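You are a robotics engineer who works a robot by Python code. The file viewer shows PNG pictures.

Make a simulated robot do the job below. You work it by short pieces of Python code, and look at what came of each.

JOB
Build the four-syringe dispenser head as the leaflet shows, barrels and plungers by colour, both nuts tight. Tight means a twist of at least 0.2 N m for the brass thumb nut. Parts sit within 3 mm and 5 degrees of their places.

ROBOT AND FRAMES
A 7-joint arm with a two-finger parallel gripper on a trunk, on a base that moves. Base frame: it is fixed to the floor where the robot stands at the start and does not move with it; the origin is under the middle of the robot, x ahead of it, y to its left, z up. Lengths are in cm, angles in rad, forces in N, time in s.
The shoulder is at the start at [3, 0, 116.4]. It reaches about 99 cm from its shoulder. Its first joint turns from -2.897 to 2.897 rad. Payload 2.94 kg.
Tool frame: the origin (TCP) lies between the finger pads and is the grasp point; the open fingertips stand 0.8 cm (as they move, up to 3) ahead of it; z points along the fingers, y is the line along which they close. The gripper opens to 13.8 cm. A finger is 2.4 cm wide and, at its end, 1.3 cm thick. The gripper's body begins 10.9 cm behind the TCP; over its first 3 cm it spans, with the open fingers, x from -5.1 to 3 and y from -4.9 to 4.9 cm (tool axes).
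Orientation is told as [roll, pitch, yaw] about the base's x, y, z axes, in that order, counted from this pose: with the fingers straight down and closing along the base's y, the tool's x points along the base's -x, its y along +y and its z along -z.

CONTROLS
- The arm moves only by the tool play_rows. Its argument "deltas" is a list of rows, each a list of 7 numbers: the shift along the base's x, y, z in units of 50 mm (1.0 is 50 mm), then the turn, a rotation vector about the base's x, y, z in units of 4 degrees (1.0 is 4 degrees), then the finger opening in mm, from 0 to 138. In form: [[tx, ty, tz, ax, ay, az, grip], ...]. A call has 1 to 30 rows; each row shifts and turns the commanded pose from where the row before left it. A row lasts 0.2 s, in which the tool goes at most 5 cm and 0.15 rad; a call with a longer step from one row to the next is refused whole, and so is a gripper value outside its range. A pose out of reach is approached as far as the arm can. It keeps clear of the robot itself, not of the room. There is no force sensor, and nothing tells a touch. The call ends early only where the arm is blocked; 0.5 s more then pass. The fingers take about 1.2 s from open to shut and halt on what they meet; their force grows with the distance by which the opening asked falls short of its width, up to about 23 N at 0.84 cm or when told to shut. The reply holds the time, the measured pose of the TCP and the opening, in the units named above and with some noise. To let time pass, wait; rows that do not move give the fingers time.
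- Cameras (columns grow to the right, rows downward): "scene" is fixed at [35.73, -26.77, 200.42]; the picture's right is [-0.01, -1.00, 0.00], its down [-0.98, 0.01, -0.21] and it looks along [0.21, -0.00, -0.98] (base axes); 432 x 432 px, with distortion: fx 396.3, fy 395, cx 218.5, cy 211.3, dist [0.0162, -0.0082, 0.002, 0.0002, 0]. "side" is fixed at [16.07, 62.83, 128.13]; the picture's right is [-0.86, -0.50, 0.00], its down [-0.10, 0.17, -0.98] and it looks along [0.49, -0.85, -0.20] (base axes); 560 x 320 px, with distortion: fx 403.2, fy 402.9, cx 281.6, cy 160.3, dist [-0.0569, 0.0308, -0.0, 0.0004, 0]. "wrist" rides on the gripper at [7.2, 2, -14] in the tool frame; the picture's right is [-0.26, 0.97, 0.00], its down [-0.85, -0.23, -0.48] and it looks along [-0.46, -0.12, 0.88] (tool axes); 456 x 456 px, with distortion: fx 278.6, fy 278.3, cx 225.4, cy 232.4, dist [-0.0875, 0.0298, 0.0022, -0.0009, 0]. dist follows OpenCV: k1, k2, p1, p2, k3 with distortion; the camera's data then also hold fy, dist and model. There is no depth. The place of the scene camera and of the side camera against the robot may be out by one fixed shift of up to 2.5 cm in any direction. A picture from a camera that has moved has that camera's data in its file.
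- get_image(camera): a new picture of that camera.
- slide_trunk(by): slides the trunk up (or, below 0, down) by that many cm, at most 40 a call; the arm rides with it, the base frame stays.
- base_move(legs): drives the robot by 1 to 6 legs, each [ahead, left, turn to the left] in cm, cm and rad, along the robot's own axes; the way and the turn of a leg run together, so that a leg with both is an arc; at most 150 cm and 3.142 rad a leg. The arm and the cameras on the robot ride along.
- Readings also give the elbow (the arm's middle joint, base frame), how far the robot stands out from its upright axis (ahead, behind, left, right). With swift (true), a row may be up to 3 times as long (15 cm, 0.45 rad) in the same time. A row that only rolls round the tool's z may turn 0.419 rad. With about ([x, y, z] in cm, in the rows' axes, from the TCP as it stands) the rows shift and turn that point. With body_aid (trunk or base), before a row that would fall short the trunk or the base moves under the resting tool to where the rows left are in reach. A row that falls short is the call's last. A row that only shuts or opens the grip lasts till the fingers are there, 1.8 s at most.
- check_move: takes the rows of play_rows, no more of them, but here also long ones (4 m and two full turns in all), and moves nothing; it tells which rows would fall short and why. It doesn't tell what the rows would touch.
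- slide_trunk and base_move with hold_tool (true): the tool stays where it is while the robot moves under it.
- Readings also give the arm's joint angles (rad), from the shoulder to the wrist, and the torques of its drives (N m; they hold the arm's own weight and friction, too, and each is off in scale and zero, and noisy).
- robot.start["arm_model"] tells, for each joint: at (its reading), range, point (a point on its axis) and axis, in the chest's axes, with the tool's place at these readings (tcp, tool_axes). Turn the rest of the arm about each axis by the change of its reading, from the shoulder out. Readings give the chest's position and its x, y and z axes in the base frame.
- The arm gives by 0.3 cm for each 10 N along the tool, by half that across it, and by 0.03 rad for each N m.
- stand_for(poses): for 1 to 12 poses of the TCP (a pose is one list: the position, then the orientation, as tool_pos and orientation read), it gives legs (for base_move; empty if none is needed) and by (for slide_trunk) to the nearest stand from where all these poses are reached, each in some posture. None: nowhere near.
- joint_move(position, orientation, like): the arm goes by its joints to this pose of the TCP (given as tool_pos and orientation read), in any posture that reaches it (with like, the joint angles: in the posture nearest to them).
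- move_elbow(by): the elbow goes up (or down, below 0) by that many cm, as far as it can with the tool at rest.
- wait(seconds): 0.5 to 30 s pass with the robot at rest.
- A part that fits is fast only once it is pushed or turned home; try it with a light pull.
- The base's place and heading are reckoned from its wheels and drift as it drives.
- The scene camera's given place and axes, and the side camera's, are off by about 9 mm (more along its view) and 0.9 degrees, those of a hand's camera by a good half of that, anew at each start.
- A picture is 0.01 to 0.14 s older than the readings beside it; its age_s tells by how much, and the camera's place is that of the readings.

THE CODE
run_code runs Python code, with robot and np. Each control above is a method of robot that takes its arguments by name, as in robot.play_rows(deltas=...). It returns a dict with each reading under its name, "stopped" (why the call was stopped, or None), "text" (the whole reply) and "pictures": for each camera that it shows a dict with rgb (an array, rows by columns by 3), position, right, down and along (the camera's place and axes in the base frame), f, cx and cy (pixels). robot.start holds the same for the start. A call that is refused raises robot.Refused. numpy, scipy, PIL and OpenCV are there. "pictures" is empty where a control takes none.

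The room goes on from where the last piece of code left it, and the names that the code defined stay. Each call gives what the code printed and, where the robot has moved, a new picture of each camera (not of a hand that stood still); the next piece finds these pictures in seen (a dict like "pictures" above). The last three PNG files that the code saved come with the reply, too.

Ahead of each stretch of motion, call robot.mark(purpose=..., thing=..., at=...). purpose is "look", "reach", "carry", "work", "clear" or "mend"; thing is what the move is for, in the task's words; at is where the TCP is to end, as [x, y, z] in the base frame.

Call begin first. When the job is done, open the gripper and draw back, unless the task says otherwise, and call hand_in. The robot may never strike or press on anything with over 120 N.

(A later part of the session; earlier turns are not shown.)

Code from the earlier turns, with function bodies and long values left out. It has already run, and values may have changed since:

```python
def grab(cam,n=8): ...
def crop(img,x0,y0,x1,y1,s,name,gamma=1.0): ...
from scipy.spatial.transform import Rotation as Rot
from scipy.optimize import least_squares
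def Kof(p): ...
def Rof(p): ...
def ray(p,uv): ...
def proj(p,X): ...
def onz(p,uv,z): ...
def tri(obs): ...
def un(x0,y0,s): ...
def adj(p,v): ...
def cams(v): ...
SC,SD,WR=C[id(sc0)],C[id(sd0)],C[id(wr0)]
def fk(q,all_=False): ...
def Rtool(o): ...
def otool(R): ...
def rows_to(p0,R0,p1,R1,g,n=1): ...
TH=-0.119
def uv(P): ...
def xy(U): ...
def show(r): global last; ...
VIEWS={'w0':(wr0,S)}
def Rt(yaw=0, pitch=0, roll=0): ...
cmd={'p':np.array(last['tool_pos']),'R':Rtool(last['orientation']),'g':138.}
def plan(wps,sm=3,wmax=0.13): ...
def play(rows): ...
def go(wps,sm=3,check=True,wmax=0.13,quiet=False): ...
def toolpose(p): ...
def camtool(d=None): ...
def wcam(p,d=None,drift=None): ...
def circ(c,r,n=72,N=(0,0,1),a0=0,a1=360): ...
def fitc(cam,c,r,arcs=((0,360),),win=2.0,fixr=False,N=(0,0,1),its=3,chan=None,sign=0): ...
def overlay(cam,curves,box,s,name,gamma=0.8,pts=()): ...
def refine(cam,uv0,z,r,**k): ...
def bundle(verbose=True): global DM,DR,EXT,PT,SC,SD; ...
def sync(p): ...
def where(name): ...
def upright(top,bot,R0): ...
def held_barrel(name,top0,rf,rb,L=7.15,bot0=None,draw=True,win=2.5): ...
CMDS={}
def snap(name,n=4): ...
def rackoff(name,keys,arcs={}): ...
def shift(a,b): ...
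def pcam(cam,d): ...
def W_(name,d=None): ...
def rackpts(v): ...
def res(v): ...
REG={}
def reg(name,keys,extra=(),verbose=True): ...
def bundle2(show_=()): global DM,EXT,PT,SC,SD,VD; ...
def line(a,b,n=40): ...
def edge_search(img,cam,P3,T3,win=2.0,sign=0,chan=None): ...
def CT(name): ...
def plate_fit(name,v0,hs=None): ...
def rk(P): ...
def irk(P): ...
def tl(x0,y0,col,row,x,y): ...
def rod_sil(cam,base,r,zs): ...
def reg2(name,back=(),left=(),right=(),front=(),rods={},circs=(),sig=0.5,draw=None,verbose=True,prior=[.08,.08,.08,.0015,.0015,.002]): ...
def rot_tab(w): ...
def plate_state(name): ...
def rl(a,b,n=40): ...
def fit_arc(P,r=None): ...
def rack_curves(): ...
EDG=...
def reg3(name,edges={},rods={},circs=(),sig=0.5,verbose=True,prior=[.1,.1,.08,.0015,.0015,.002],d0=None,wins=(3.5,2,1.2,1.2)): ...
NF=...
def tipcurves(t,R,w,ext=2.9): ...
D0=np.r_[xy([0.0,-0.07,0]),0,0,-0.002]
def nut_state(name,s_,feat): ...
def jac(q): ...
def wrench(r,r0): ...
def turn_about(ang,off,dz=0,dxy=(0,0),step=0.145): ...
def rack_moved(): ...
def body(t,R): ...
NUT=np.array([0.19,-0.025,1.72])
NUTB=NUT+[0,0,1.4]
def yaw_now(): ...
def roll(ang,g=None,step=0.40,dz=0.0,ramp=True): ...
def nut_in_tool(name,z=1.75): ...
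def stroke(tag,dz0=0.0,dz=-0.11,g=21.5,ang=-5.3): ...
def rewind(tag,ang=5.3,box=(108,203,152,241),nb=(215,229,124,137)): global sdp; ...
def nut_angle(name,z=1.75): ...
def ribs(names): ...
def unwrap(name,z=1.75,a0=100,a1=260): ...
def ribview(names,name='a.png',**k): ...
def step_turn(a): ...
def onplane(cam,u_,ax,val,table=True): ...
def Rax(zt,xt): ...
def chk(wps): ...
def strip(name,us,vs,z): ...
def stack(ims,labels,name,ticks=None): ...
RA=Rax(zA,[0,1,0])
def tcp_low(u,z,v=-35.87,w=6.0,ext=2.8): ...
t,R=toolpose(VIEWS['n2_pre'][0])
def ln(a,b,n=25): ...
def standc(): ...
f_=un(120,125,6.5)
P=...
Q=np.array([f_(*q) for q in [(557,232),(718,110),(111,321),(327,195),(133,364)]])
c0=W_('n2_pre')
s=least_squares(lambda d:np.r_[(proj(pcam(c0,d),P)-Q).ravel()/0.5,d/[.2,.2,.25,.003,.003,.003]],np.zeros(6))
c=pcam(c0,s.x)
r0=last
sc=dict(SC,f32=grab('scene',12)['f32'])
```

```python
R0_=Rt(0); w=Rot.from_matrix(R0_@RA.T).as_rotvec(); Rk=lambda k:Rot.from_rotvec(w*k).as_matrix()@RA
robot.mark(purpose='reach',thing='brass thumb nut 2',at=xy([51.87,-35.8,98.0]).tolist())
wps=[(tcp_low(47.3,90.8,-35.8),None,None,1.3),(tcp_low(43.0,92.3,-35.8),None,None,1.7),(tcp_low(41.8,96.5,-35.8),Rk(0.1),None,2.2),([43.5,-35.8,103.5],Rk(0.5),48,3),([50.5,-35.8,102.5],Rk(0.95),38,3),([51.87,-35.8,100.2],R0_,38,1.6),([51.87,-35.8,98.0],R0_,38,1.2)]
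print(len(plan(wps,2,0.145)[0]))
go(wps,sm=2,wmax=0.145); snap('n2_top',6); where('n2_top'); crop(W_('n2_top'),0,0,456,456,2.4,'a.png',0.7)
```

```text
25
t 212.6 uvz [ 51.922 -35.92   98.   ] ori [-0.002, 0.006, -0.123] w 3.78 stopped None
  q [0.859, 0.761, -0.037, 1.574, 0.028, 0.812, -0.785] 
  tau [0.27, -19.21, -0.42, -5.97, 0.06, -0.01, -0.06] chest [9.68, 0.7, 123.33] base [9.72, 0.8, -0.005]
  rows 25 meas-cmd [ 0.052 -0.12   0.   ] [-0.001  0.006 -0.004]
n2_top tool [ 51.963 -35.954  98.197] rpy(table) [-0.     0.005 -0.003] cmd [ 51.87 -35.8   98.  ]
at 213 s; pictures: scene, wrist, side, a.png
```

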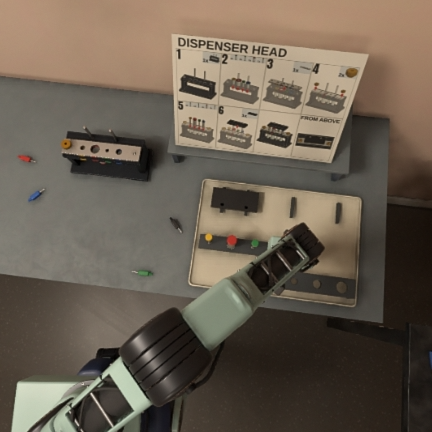

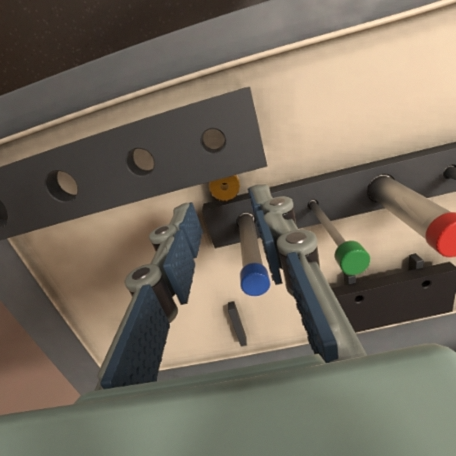

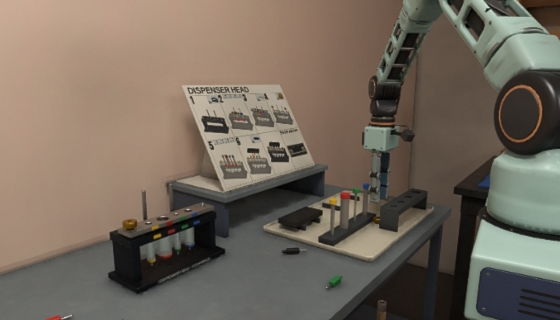

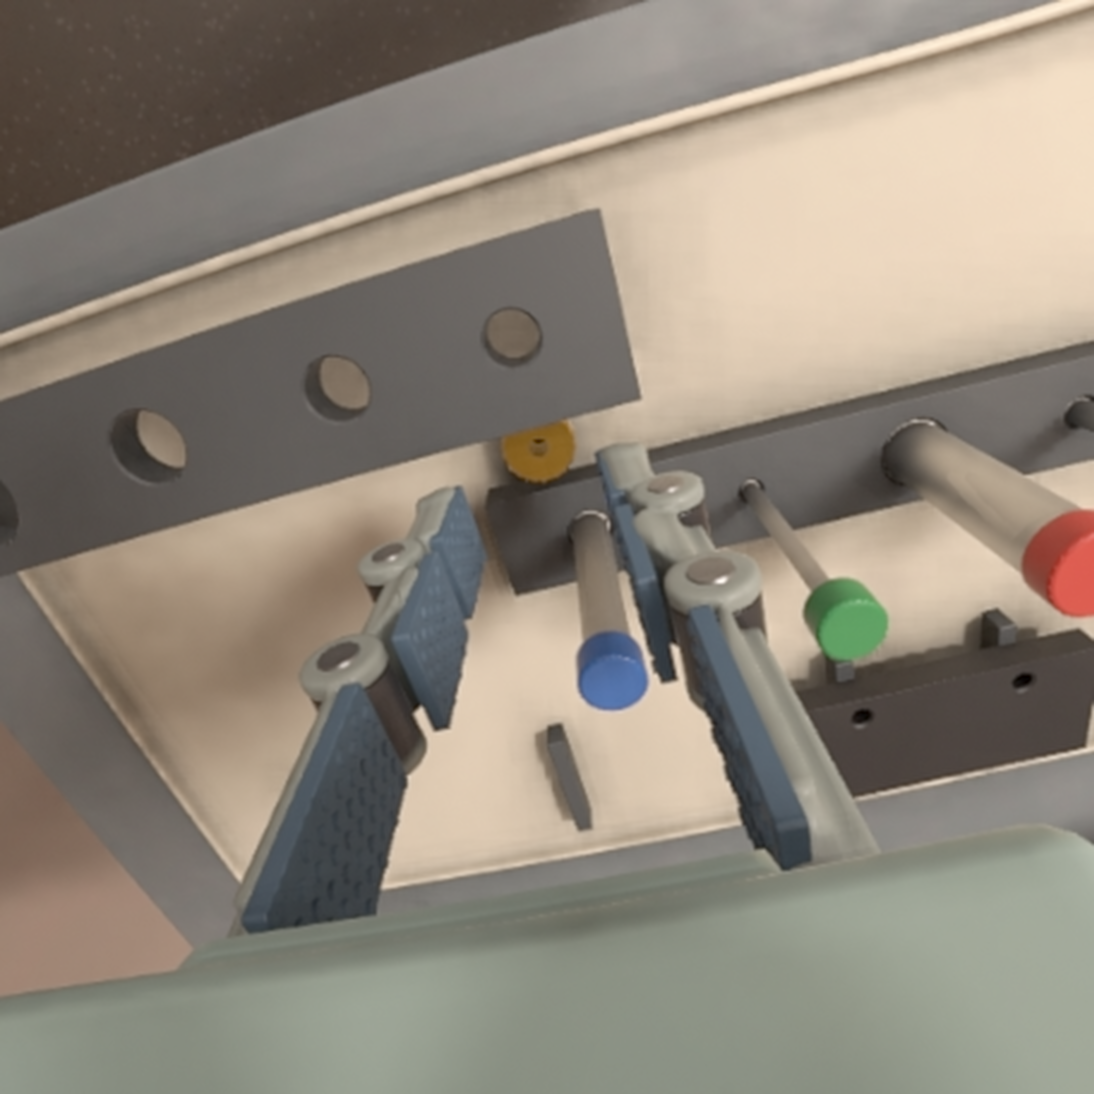

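```python
c0=W_('n2_top'); t,R=toolpose(VIEWS['n2_top'][0])
def regl(name,lines,prior=[.15,.15,.15,.002,.002,.002],wins=(4,2,1.2),extra=None):
    c0=W_(name); d=np.zeros(6); P=np.vstack([ln(a,b,n) for a,b,n in lines]); T=np.vstack([[xy((np.array(b)-np.array(a))/np.linalg.norm(np.array(b)-np.array(a)))]*n for a,b,n in lines]); G=np.concatenate([[i]*l[2] for i,l in enumerate(lines)])
    for w_ in wins:
        c=pcam(c0,d); E_,n,ok=edge_search(c0['f32'],c,P,T,win=w_)
        s=least_squares(lambda d:np.r_[np.sum((proj(pcam(c0,d),P)-E_)*n,1)[ok]/0.5,d/prior],d,loss='soft_l1',f_scale=0.6); d=s.x
    t,R=toolpose(VIEWS[name][0]); rs=s.fun[:-6]*.5; REG[name]=(pcam(c0,d),t+d[:3],Rot.from_rotvec(d[3:]).as_matrix()@R)
    print(name,'reg',uv(d[:3]),d[3:].round(4),'true',uv(t+d[:3]),'true-cmd',uv(t+d[:3]-CMDS[name][0]),[round(float(np.median(rs[G[ok]==g])),2) for g in range(len(lines)) if (G[ok]==g).any()]); return REG[name]
L=[([44.9,-33,94.3],[44.9,-42,94.3],20),([49.9,-38,94.3],[49.9,-44,94.3],12),([49.9,-32.8,94.3],[49.9,-34,94.3],5),([45.2,-32.55,94.3],[49.6,-32.55,94.3],15)]
c,t2,R2=regl('n2_top',L)
for cc,nm in ((c0,'raw'),(c,'reg')):
    h=onz(cc,np.array([539,447])/2.4,90.0); h,r_,e,_=fitc(cc,h,0.33,win=2); k,rk_,e2,_=fitc(cc,h,1.285,arcs=((-100,100),),win=2); print(nm,'hole',uv(h),r_,e,'knurl',uv(k),rk_,e2)
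print('nut in tool',R2.T@(h-t2),R2.T@(k-t2))
print('block top front edge',onplane(c,np.array([500,495])/2.4,2,90.4),onplane(c,np.array([800,420])/2.4,2,90.4))
overlay(c,standc()[:1]+[circ(k,1.285,36),ln([53.45,-28,90.4],[53.45,-37.6,90.4]),circ(h,0.33,12)],(170,130,330,260),7,'a.png',0.7)
print(NUT,NUTB,nut_in_tool('n1_grip',1.72),CMDS['n1_grip'][0][2],toolpose(VIEWS['n1_grip'][0])[0][2])
```

```text
n2_top reg [-0.051 -0.071 -0.094] [-0.     0.     0.002] true [ 51.912 -36.025  98.103] true-cmd [ 0.042 -0.225  0.103] [0.01, 0.03, -0.01, 0.0]
raw hole [ 51.918 -36.008  90.   ] 0.3308105412644935 0.09630844002863664 knurl [ 51.915 -36.009  90.   ] 1.286490931640123 0.10346132931477663
reg hole [ 51.839 -36.072  90.   ] 0.32896467450163597 0.0916642310437924 knurl [ 51.834 -36.073  90.   ] 1.28165565291192 0.10350430801598239
nut in tool [ 0.035 -0.043  8.104] [ 0.04  -0.044  8.104]
block top front edge [ 53.099 -37.802  90.4  ] [ 53.111 -27.112  90.4  ]
n1_grip nut in tool [ 0.136 -0.015  1.72 ] 0.336 0.26
[ 0.19  -0.025  1.72 ] [ 0.19  -0.025  3.12 ] [ 0.136 -0.015  1.72 ] 91.75 91.93860108050221
at 213 s; pictures: a.png
```

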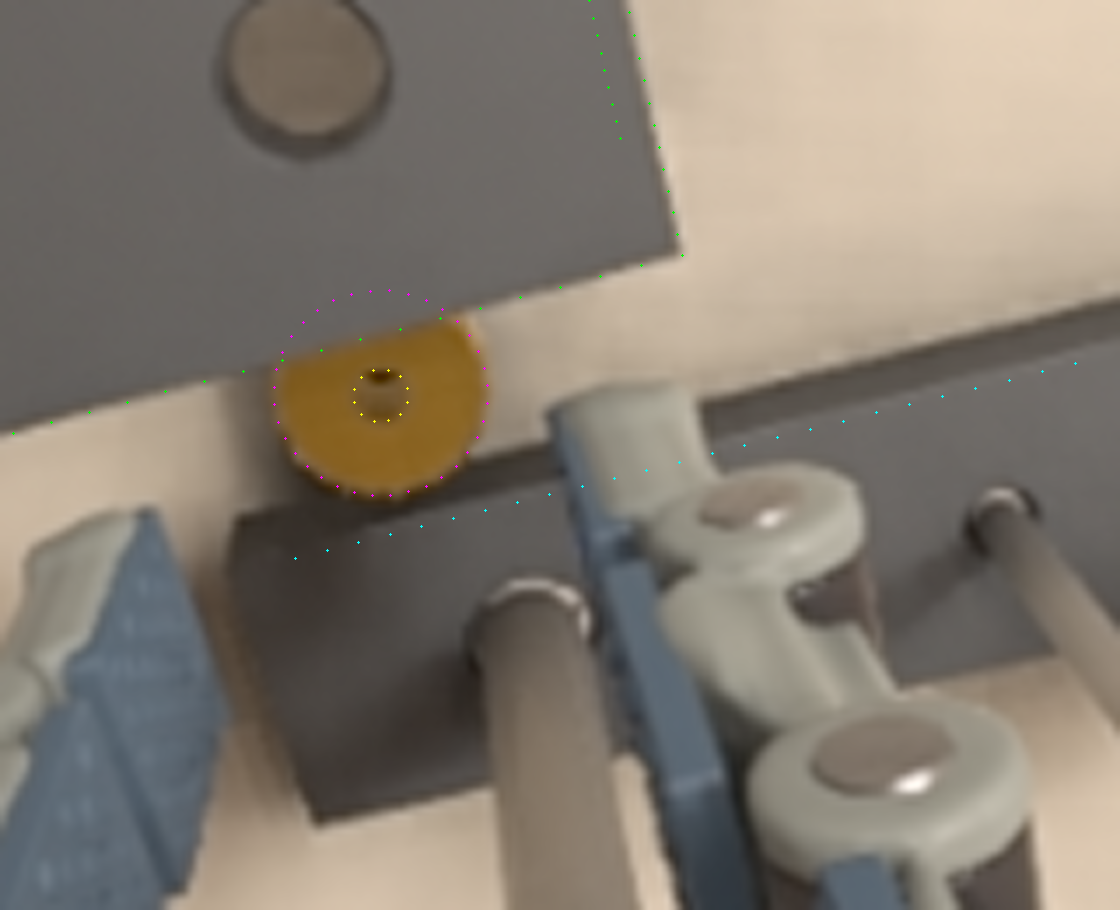

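```python
f_=un(170,130,7); print('block foot',onplane(c,f_(237,520),2,88.6),onplane(c,f_(1110,299),2,88.6),'top',onplane(c,f_(1100,337),2,90.4),onplane(c,f_(1100,337),0,53.4))
robot.mark(purpose='reach',thing='brass thumb nut 2',at=xy([51.8,-35.8,91.65]).tolist())
r0=last
go([([51.8,-35.8,96.5],None,35,1.0),([51.8,-35.8,93.0],None,35,1.2),([51.8,-35.8,91.65],None,35,0.5)],sm=2); print(wrench(last,r0))
snap('n2_at',6); where('n2_at'); c,t2,R2=regl('n2_at',L)
ct=CT('n2_at'); k,rk_,e2,_=fitc(ct,[0,0,1.72],1.285,arcs=((110,250),),win=3); print(k,rk_,e2)
overlay(ct,[circ(np.array([0,-0.04,1.72]),1.285,36),circ(np.array([0,-0.04,1.72]),0.33,12)],(160,150,300,270),8,'a.png',0.7)
```

```text
block foot [ 53.428 -38.485  88.6  ] [ 53.424 -26.985  88.6  ] top [ 53.203 -27.674  90.4  ] [ 53.4   -27.528  89.883]
t 214.6 uvz [ 51.745 -36.042  91.9  ] ori [-0.001, 0.008, -0.122] w 3.47 stopped None
  q [0.862, 0.873, -0.033, 1.571, 0.031, 0.702, -0.789] 
  tau [0.77, -19.06, -0.66, -5.81, 0.05, -0.03, -0.02] chest [9.69, 0.69, 123.33] base [9.72, 0.8, -0.005]
  rows 9 meas-cmd [-0.055 -0.242  0.25 ] [-0.     0.008 -0.003]
(array([-0.3, -0.4, -0.4]), array([ 0.02 , -0.026, -0.044]))
n2_at tool [ 51.973 -36.061  92.073] rpy(table) [ 0.002  0.006 -0.002] cmd [ 51.8  -35.8   91.65]
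n2_at reg [-0.132  0.002 -0.204] [-0. -0.  0.] true [ 51.841 -36.059  91.868] true-cmd [ 0.041 -0.259  0.218] [0.0, 0.01, -0.2, -0.01]
[0.131 0.053 1.72 ] 1.2937684044763362 0.12818950470099583
at 215 s; pictures: scene, wrist, side, a.png
```

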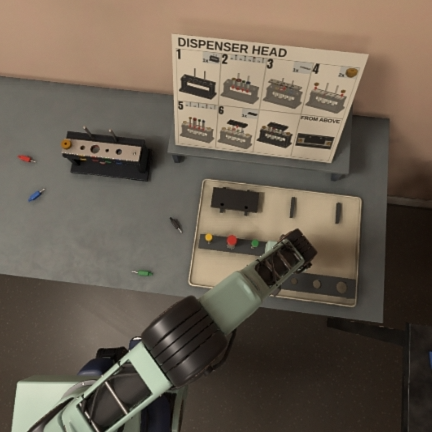

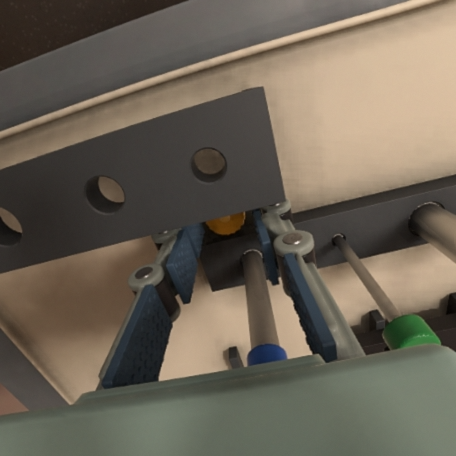

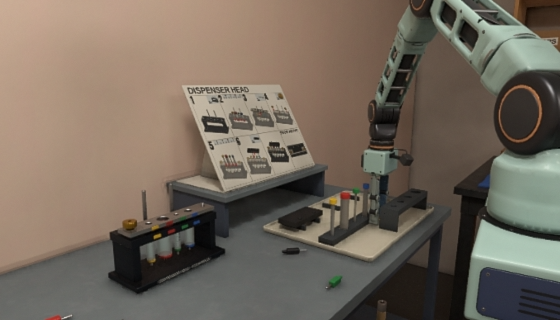

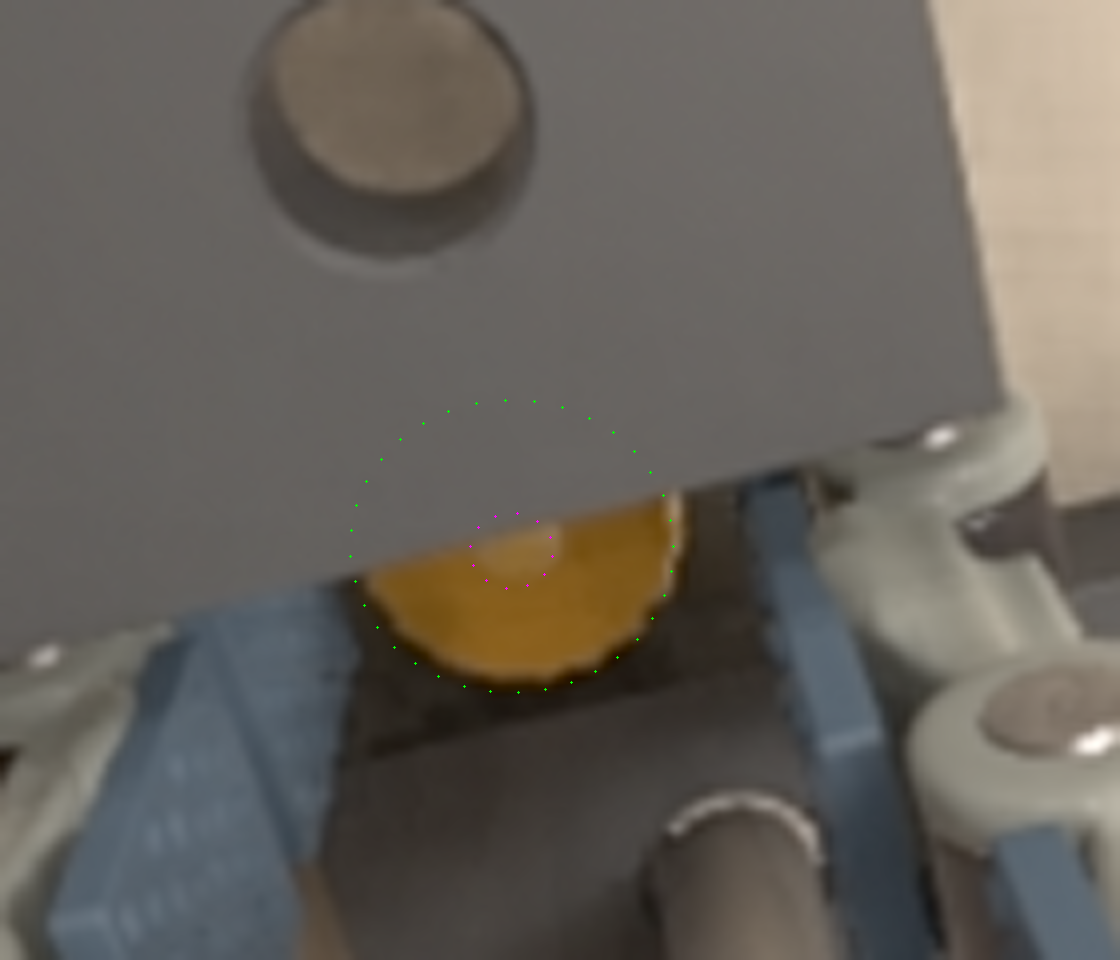

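```python
robot.mark(purpose='reach',thing='brass thumb nut 2',at=xy([51.74,-35.76,91.48]).tolist())
go([([51.74,-35.76,91.48],rot_tab([0,-0.005,0])@cmd['R'],30,1),(None,None,15,1),(None,None,15,1)],sm=1)
snap('n2_grip',5); c,t2,R2=regl('n2_grip',L)
ct=CT('n2_grip'); dep=uv(t2)[2]-90.0; k,rk_,e2,_=fitc(ct,[0,0,dep],1.285,arcs=((120,240),),win=3,fixr=True); print(dep,k,rk_,e2)
overlay(ct,[circ(np.array([0,-0.04,dep]),1.285,36),circ(np.array([0,-0.04,dep]),0.33,12)],(160,150,300,270),8,'a.png',0.7)
print(NF); print(EDG.keys(),D0)
for n in ['n1_r1','n1_r2','n1_r3','n1_r4','n1_t1','n1_t2']: print(n,uv(CMDS[n][0]),otool(Rot.from_euler('z',-TH).as_matrix()@CMDS[n][1]),VIEWS[n][1]['joint angles'],uv(REG[n][1]) if n in REG else '')
```

```text
t 215.5 uvz [ 51.582 -36.112  91.7  ] ori [-0.001, -0.003, -0.122] w 2.54 stopped None
  q [0.873, 0.873, -0.028, 1.581, 0.037, 0.686, -0.798] 
  tau [0.07, -19.18, -0.57, -6.23, -0.01, 0.12, 0.01] chest [9.68, 0.69, 123.33] base [9.72, 0.8, -0.005]
  rows 3 meas-cmd [-0.158 -0.352  0.22 ] [-0.001  0.002 -0.003]
n2_grip reg [ 0.088 -0.141 -0.225] [-0.    -0.     0.001] true [ 51.721 -36.083  91.558] true-cmd [-0.019 -0.323  0.078] [0.02, 0.01, 0.03, -0.01]
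1.5582210482916423 [-0.004  0.023  1.558] 1.285 0.12357073881308209
{'edges': {'pf': [(-9, 5)], 'pl': [(0.6, 2)], 'left': [(2.6, 4.6)], 'pb': [(6.5, 10.3)]}, 'rods': {'rod1': (1.5, 6.0), 'rod2': (1.5, 6.0)}}
dict_keys(['back', 'front', 'left', 'right', 'pb', 'pf', 'pl', 'pr']) [-0.008 -0.07   0.     0.     0.    -0.002]
n1_r1 [ 75.466  24.21  105.2  ] [0.    0.    3.142] [0.101, 1.121, 0.833, 0.885, -0.749, 1.37, -2.496] [ 75.463  24.078 105.193]
n1_r2 [ 75.336  24.32  103.5  ] [0.    0.005 3.142] [0.105, 1.134, 0.824, 0.908, -0.754, 1.339, -2.485] [ 75.372  24.109 103.602]
n1_r3 [ 75.286  24.4   102.75 ] [0.    0.005 3.142] [0.106, 1.14, 0.82, 0.923, -0.756, 1.321, -2.478] [ 75.29   24.205 102.847]
n1_r4 [ 75.326  24.41  102.5  ] [0.    0.005 3.142] [0.108, 1.138, 0.82, 0.927, -0.756, 1.318, -2.477] [ 75.283  24.202 102.836]
n1_t1 [ 75.63   24.474 102.47 ] [0.    0.005 0.1  ] [-0.079, 1.066, 0.344, 0.859, -0.309, 1.267, 0.368] [ 75.729  24.184 102.509]
n1_t2 [ 75.419  24.254 102.44 ] [ 0.     0.005 -2.2  ] [-0.248, 1.009, -0.072, 0.934, 0.077, 1.189, 2.51]
at 216 s; pictures: scene, wrist, side, a.png
```

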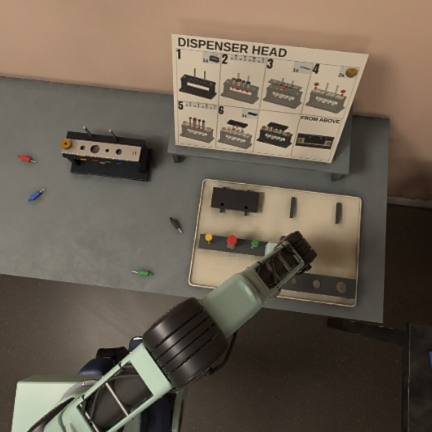

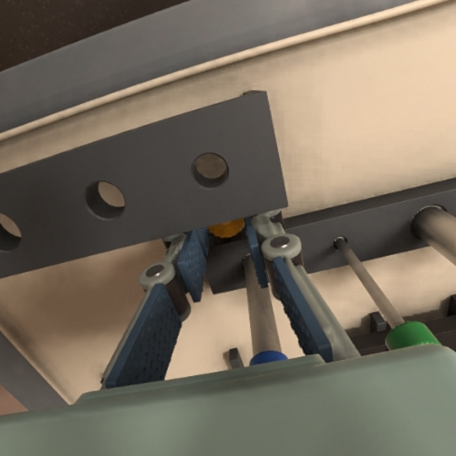

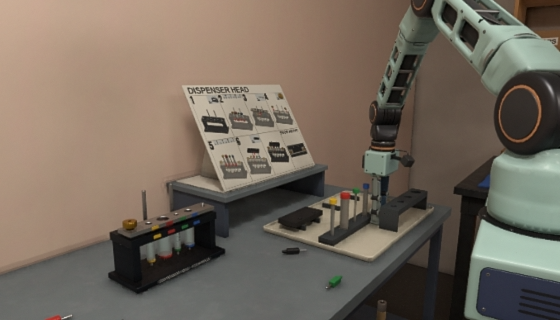

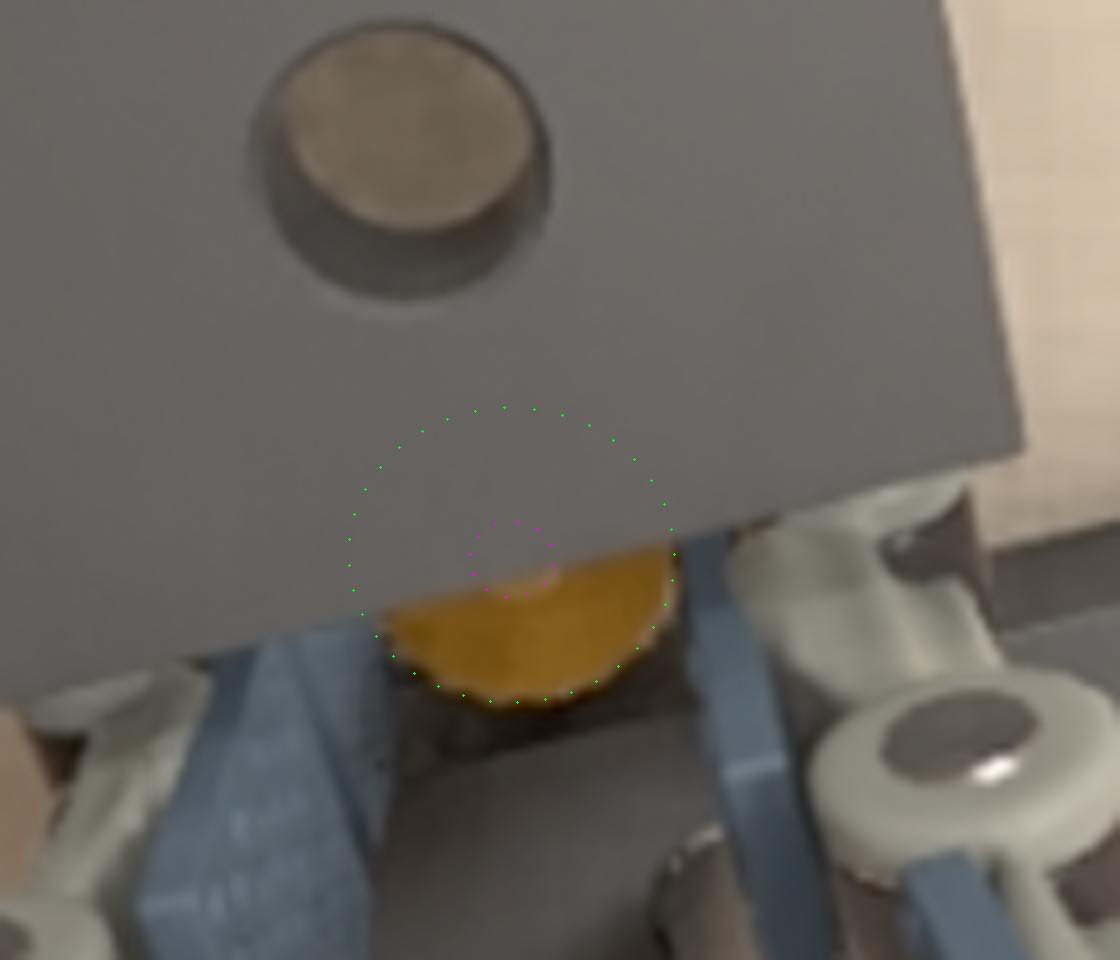

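```python
S2=uv(rk([0,-9.137,2.1])); print(S2)
robot.mark(purpose='carry',thing='brass thumb nut 2',at=xy([75.5,6.15,105.2]).tolist())
wps=[([51.76,-35.76,94.0],None,None,1.3),([51.6,-35.76,103.3],None,None,3.2),([60,-19,108.5],Rt(1.45),None,3),([74.5,4.5,107.5],Rt(2.85),None,3),([75.5,6.15,105.2],Rt(2.95),None,1.2)]
print(len(plan(wps,2,0.148)[0]))
go(wps,sm=2,wmax=0.148); snap('n2_r1',6); where('n2_r1'); nut_in_tool('n2_r1',1.65)
overlay(W_('n2_r1'),rack_curves(),(0,0,456,456),2.4,'a.png',0.7)
```

```text
[ 75.525   5.936 100.033]
29
t 221.7 uvz [ 75.294   5.971 105.38 ] ori [-0.005, 0.004, 2.825] w 2.54 stopped None
  q [0.379, 0.946, 0.623, 1.136, -0.529, 1.208, -2.606] 
  tau [0.38, -21.21, 4.08, -6.66, 0.05, -0.05, 0.05] chest [9.68, 0.69, 123.33] base [9.72, 0.8, -0.005]
  rows 29 meas-cmd [-0.206 -0.179  0.18 ] [ 0.004 -0.005 -0.006]
n2_r1 tool [ 75.515   5.942 105.34 ] rpy(table) [-0.004  0.003  2.946] cmd [ 75.5    6.15 105.2 ]
n2_r1 nut in tool [-0.086 -0.002  1.65 ] 0.312 0.09
at 222 s; pictures: scene, wrist, side, a.png
```

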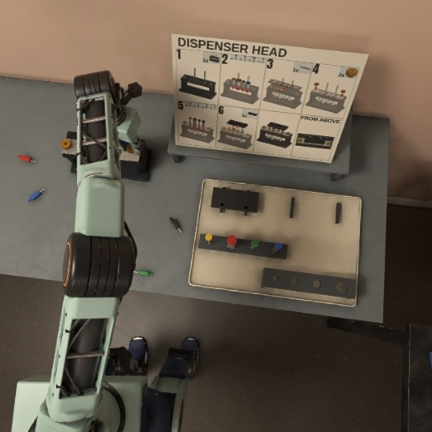

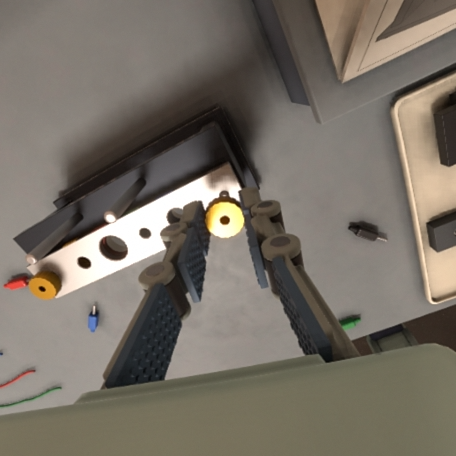

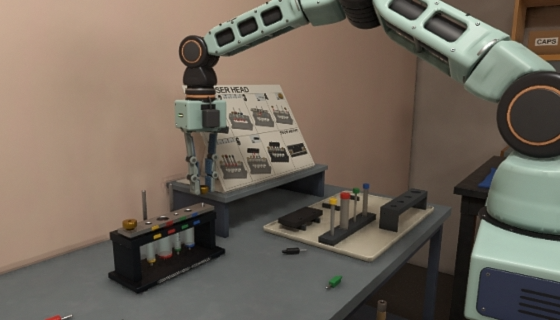

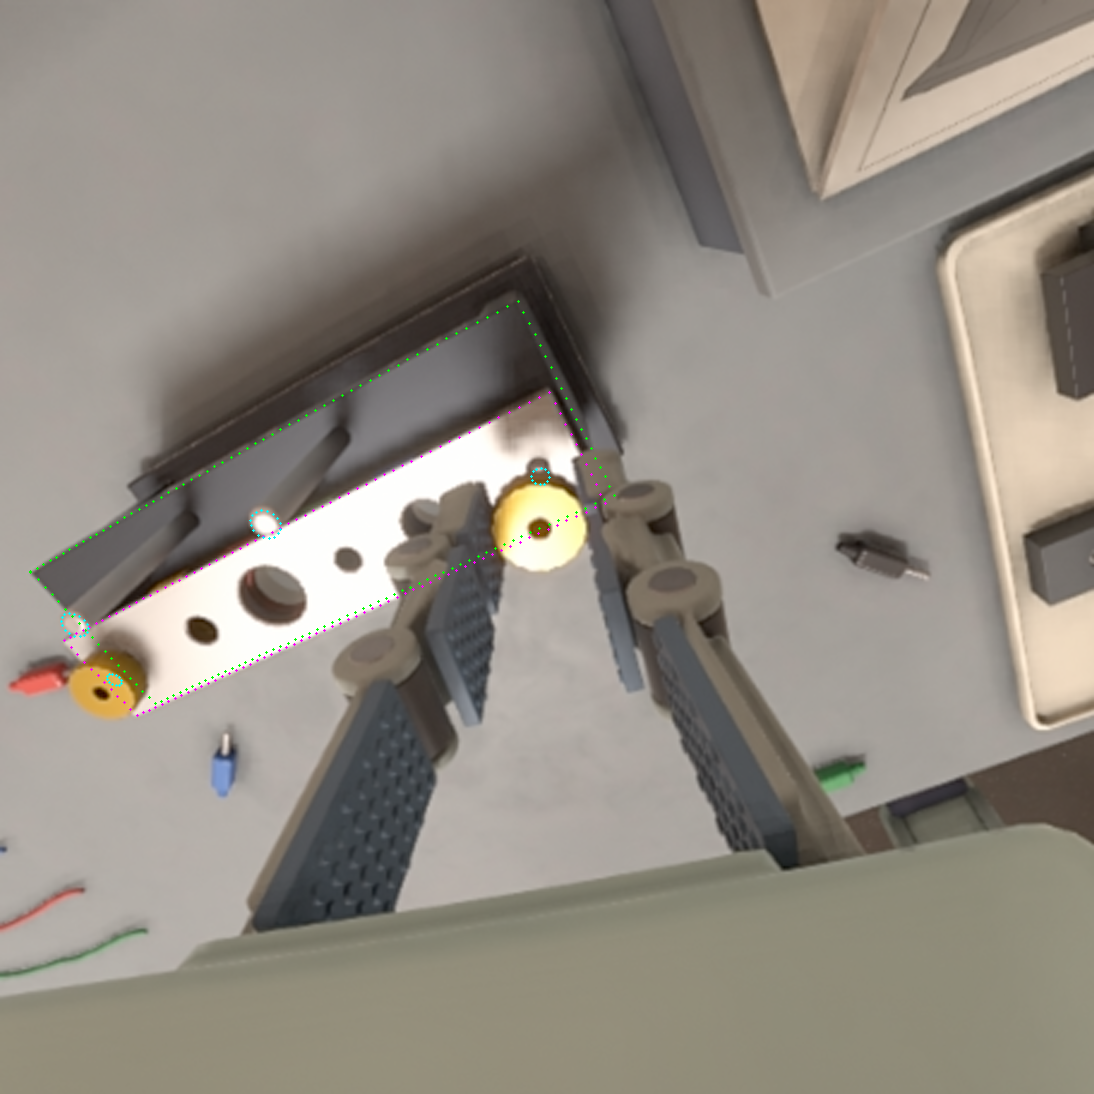

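```python
NF2={'edges':{'pb':[(-10,-1),(4,6)],'pf':[(-2.5,7)],'pr':[(0.4,1.9)],'back':[(-8,10)],'left':[(3,4.6)]},'rods':{'rod1':(1.0,4.0),'rod2':(1.0,5.5)}}
c,t2,R2=reg3('n2_r1',**NF2)
ct=CT('n2_r1')
for nm in ['n1_r1','n1_r2','n1_b','n2_r1']:
    ct=CT(nm); h,rh,e,_=fitc(ct,[0,0,1.72],0.33,win=4); k,rk_,e2,_=fitc(ct,h,1.285,arcs=((120,240),(-50,50)),win=2); print(nm,h,round(rh,3),k,round(rk_,3),round(e2,2))
ct=CT('n2_r1'); h,rh,e,_=fitc(ct,[0,0,1.6],0.33,win=4); NUT=h.copy(); NUTB=h+[0,0,1.4]
print('nut bottom vs stud tip',irk(t2+R2@NUTB)-[0,-9.137,2.1])
overlay(c,[LASTP,circ(rk([0,-9.137,2.1]),0.28,16),circ(rk([0,-9.137,1.35]),0.34,16),circ(t2+R2@NUT,1.285,36)],(170,145,280,250),10,'a.png',1.0)
sd=dict(SD,f32=grab('side',8)['f32']); u_=proj(sd,rk([0,-9.137,3]))[0].astype(int); print(u_)
overlay(sd,[tipcurves(t2,R2,2.57),circ(t2+R2@NUT,1.28,24),circ(t2+R2@NUTB,0.75,24),circ(rk([0,-9.137,2.1]),0.28,12)],(u_[0]-22,u_[1]-24,u_[0]+22,u_[1]+16),22,'b.png',0.6)
```

```text
n2_r1 reg [-0.055  0.033 -0.184] [ 0.001 -0.005  0.003] true [ 75.46    5.975 105.155] true-cmd [-0.04  -0.175 -0.045] rpy [-0.007  0.007  2.949]
    {'pr': (6, 0.21, 0.28), 'rod2': (30, 0.31, 0.31), 'rod1': (19, 0.06, 0.21), 'pf': (38, -0.1, 0.11), 'pb': (44, -0.08, 0.13), 'left': (7, 0.29, 0.29), 'back': (53, 0.07, 0.71)}
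n1_r1 [ 0.129 -0.022  1.72 ] 0.313 [ 0.13  -0.023  1.72 ] 1.24 0.11
n1_r2 [ 0.13 -0.02  1.72] 0.313 [ 0.129 -0.012  1.72 ] 1.242 0.2
n1_b [ 0.129 -0.04   1.72 ] 0.325 [ 0.133 -0.012  1.72 ] 1.238 0.18
n2_r1 [-0.117 -0.011  1.72 ] 0.313 [-0.119 -0.026  1.72 ] 1.248 0.19
nut bottom vs stud tip [-0.104  0.063  2.122]
[202 198]
at 222 s; pictures: a.png, b.png
```

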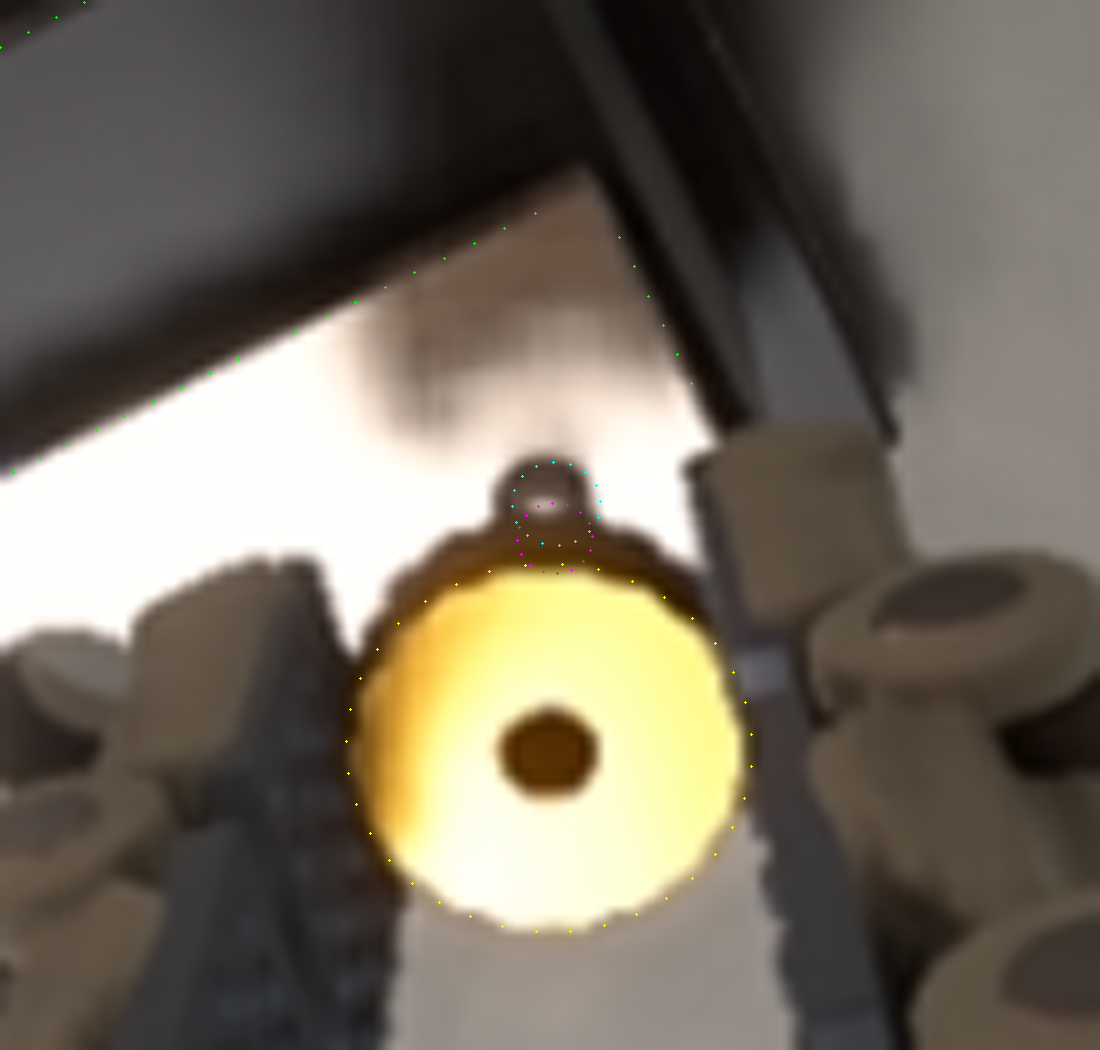

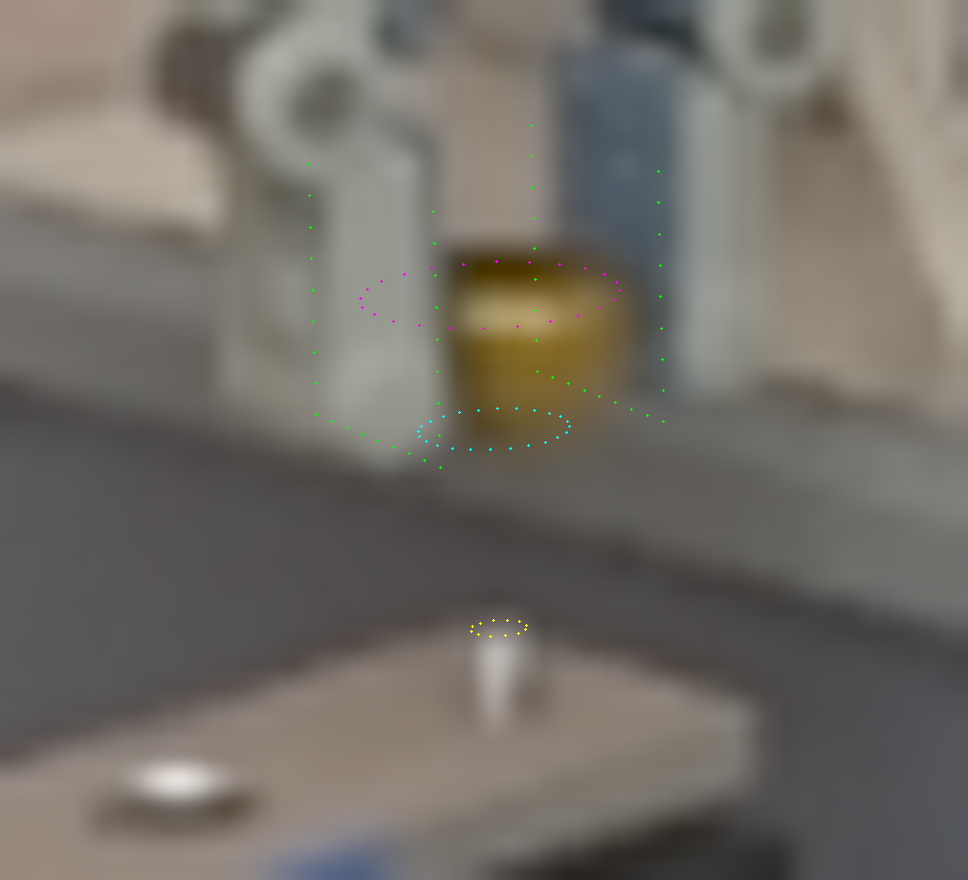

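```python
k,r_,e,_=fitc(c,rk([0,-9.137+0.08,1.33]),0.37,arcs=((-95,95),),win=2); print('stud foot (rack)',irk(k),r_,e)
c1=REG['n1_r1'][0]; k1,r1,e1,_=fitc(c1,rk([0,9.137,1.33]),0.37,arcs=((-95,95),),win=2); print('stud1 foot then',irk(k1),r1,e1)
NUT=np.array([-0.02,-0.01,1.62]); NUTB=NUT+[0,0,1.4]
print(irk(t2+R2@NUTB)-[0,-9.137,2.1])
for nm,kw in (('noback',{'edges':{k_:v for k_,v in NF2['edges'].items() if k_ not in('back',)},'rods':NF2['rods']}),):
    c_,t_,R_=reg3('n2_r1',**kw); k,r_,e,_=fitc(c_,rk([0,-9.137+0.08,1.33]),0.37,arcs=((-95,95),),win=2); print(nm,'stud foot',irk(k),r_,'nut',irk(t_+R_@NUTB))
```

```text
stud foot (rack) [ 0.01  -9.039  1.33 ] 0.41152964792947083 0.09313754668022854
stud1 foot then [-0.103  9.157  1.33 ] 0.497403365380825 0.2511735476589546
[-0.059  0.069  2.102]
n2_r1 reg [-0.059  0.014 -0.254] [ 0.007 -0.    -0.001] true [ 75.455   5.956 105.085] true-cmd [-0.045 -0.194 -0.115] rpy [-0.011  0.001  2.946]
    {'pr': (6, 0.29, 0.29), 'rod2': (30, 0.25, 0.25), 'rod1': (19, 0.2, 0.39), 'pf': (38, 0.0, 0.1), 'left': (7, 0.2, 0.2), 'pb': (44, -0.1, 0.1)}
noback stud foot [-0.001 -9.04   1.33 ] 0.4110301235728421 nut [-0.079 -9.071  4.132]
at 222 s; pictures: none, as the robot has not moved
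```

```python
robot.mark(purpose='carry',thing='brass thumb nut 2',at=xy([75.56,6.16,103.45]).tolist())
go([([75.56,6.16,103.45],None,None,0.6)],sm=2); snap('n2_r2',6); r_free=last
c,t2,R2=reg3('n2_r2',**NF2); print('nut bottom vs stud tip',irk(t2+R2@NUTB)-[0,-9.07,2.1]); nut_in_tool('n2_r2',1.62)
overlay(c,[LASTP,circ(rk([0,-9.04,1.33]),0.41,16),circ(t2+R2@NUT,1.285,36)],(170,145,280,250),10,'a.png',1.0)
def sideo(t,R,name='b.png',zz=3,nut=True):
    global sd
    sd=dict(SD,f32=grab('side',8)['f32']); u_=proj(sd,rk([0,-9.137,zz]))[0].astype(int)
    overlay(sd,[tipcurves(t,R,last['gripper_width']),circ(t+R@NUT,1.28,24),circ(t+R@NUTB,0.75,24),circ(rk([0,-9.07,2.1]),0.28,12)],(u_[0]-22,u_[1]-20,u_[0]+22,u_[1]+20),22,name,0.6)
sideo(t2,R2)
```

```text
t 222.9 uvz [ 75.434   5.978 103.76 ] ori [-0.006, 0.005, 2.832] w 2.54 stopped None
  q [0.375, 0.969, 0.616, 1.143, -0.538, 1.178, -2.609] 
  tau [0.26, -21.28, 3.88, -6.75, 0.08, -0.03, -0.02] chest [9.68, 0.7, 123.33] base [9.72, 0.8, -0.005]
  rows 4 meas-cmd [-0.126 -0.182  0.31 ] [ 0.004 -0.007  0.001]
n2_r2 reg [-0.035  0.063 -0.257] [ 0.003 -0.001  0.003] true [ 75.55    6.049 103.409] true-cmd [-0.01  -0.111 -0.041] rpy [-0.005  0.002  2.957]
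    {'pr': (5, 0.18, 0.18), 'rod2': (30, 0.21, 0.21), 'rod1': (19, 0.01, 0.21), 'pf': (38, 0.0, 0.1), 'pb': (44, -0.1, 0.1), 'left': (4, 0.89, 0.89), 'back': (38, 0.16, 0.61)}
nut bottom vs stud tip [0.017 0.074 0.356]
n2_r2 nut in tool [-0.072  0.002  1.62 ] 0.31 0.09
at 223 s; pictures: scene, wrist, side, a.png, b.png
```

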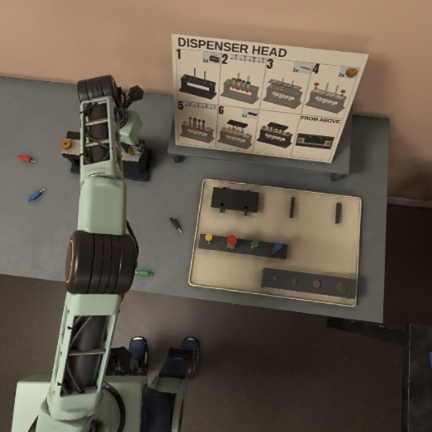

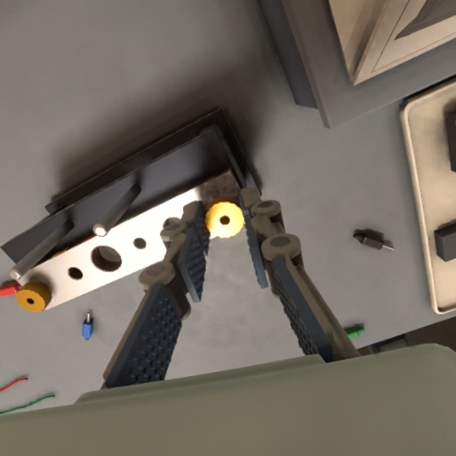

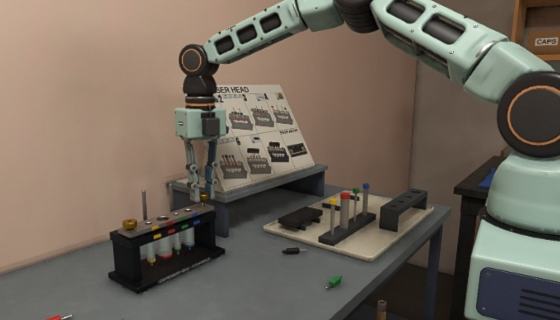

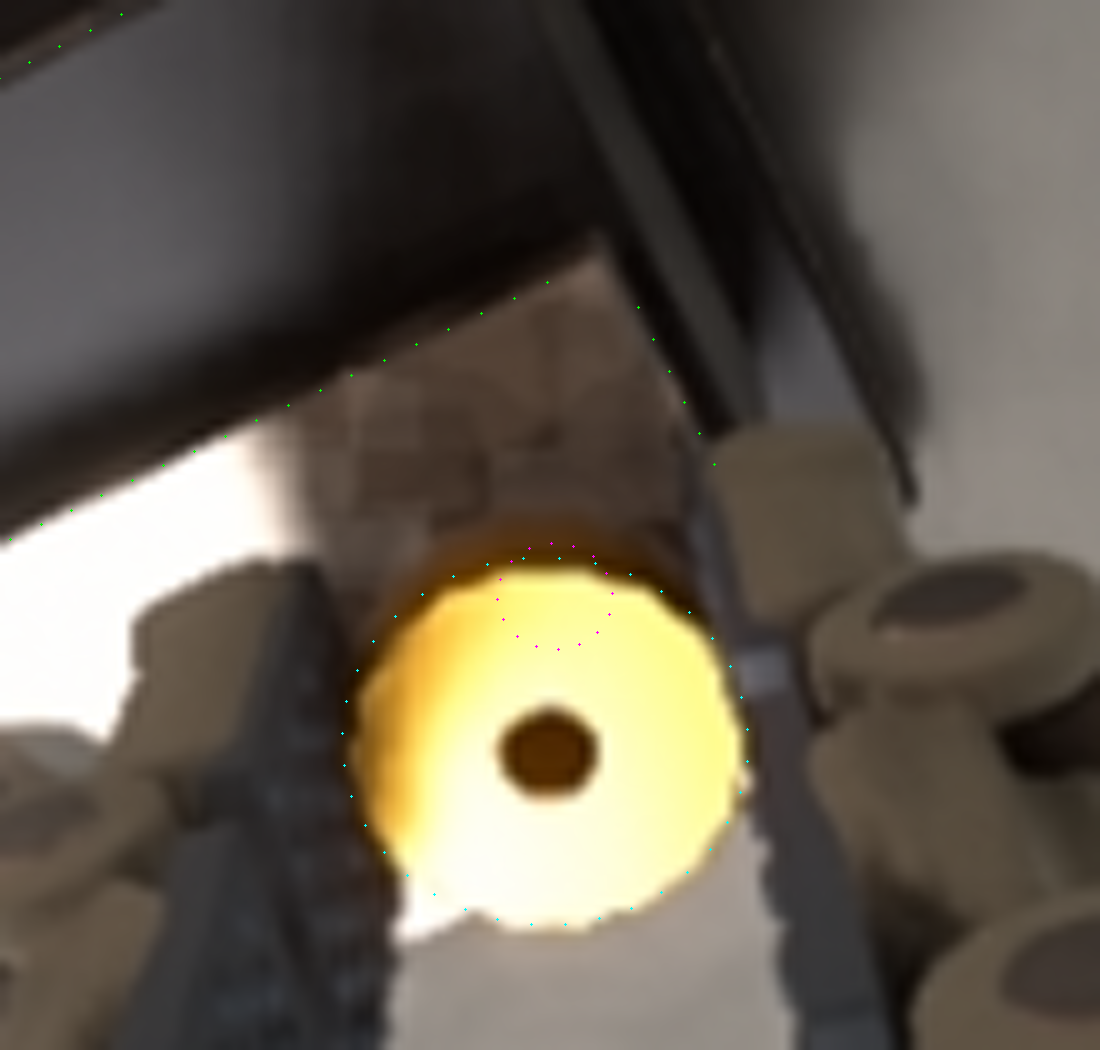

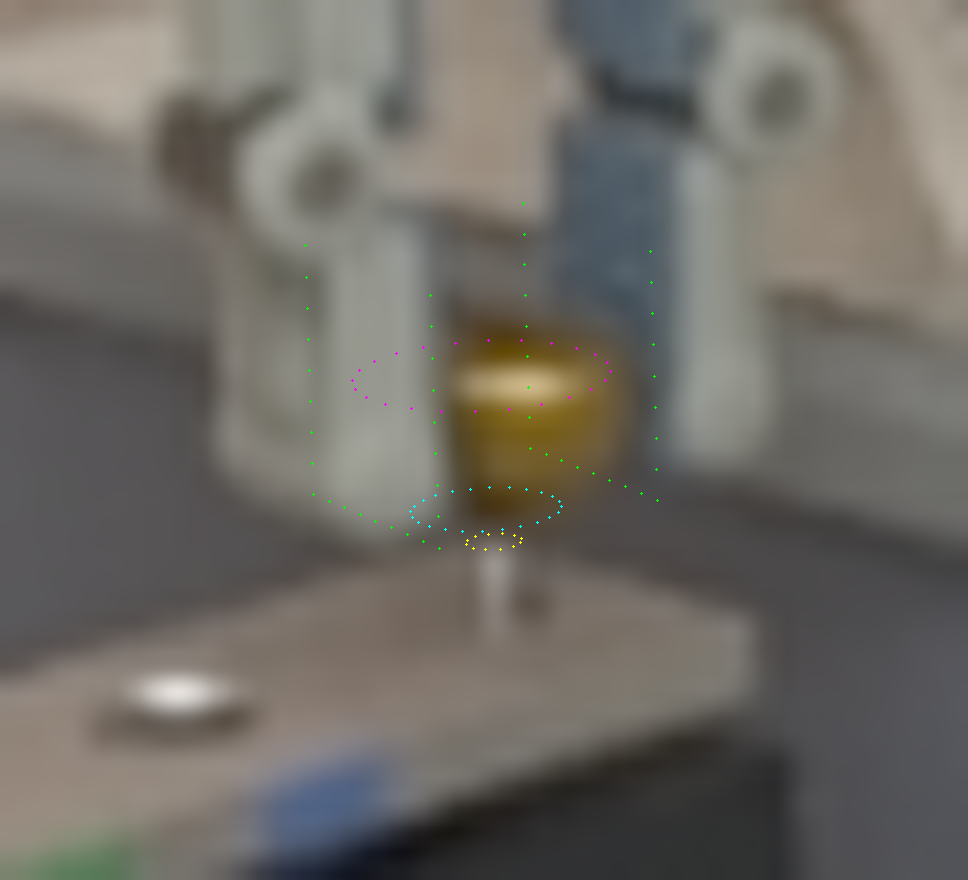

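```python
robot.mark(purpose='carry',thing='brass thumb nut 2',at=xy([75.53,6.08,102.4]).tolist())
go([([75.53,6.08,103.25],None,None,0.3),([75.53,6.08,102.65],None,None,0.25)],sm=1); snap('n2_r3',6); print(wrench(last,r_free))
c,t2,R2=reg3('n2_r3',**NF2); print('nut bottom vs stud tip',irk(t2+R2@NUTB)-[0,-9.07,2.1]); nut_in_tool('n2_r3',1.62)
sideo(t2,R2)
```

```text
t 224.2 uvz [ 75.457   5.699 102.83 ] ori [-0.004, 0.005, 2.832] w 2.54 stopped None
  q [0.375, 0.979, 0.611, 1.148, -0.543, 1.164, -2.608] 
  tau [0.87, -21.97, 3.1, -7.72, -0.51, 0.14, 0.02] chest [9.7, 0.71, 123.33] base [9.72, 0.81, -0.005]
  rows 4 meas-cmd [-0.073 -0.381  0.18 ] [ 0.002 -0.006  0.001]
(array([ 0.3, -1.7,  1.3]), array([-0.125,  0.006, -0.032]))
n2_r3 reg [ 0.088  0.114 -0.314] [0.    0.002 0.006] true [ 75.573   6.037 102.51 ] true-cmd [ 0.043 -0.043 -0.14 ] rpy [-0.002  0.     2.96 ]
    {'pr': (6, 0.04, 0.14), 'rod2': (28, 0.16, 0.17), 'rod1': (17, -0.23, 0.23), 'pf': (32, 0.0, 0.1), 'pb': (44, -0.12, 0.22), 'back': (34, 0.28, 0.78)}
nut bottom vs stud tip [ 0.032  0.054 -0.544]
n2_r3 nut in tool [-0.086 -0.017  1.62 ] 0.31 0.09
at 224 s; pictures: scene, wrist, side, b.png
```

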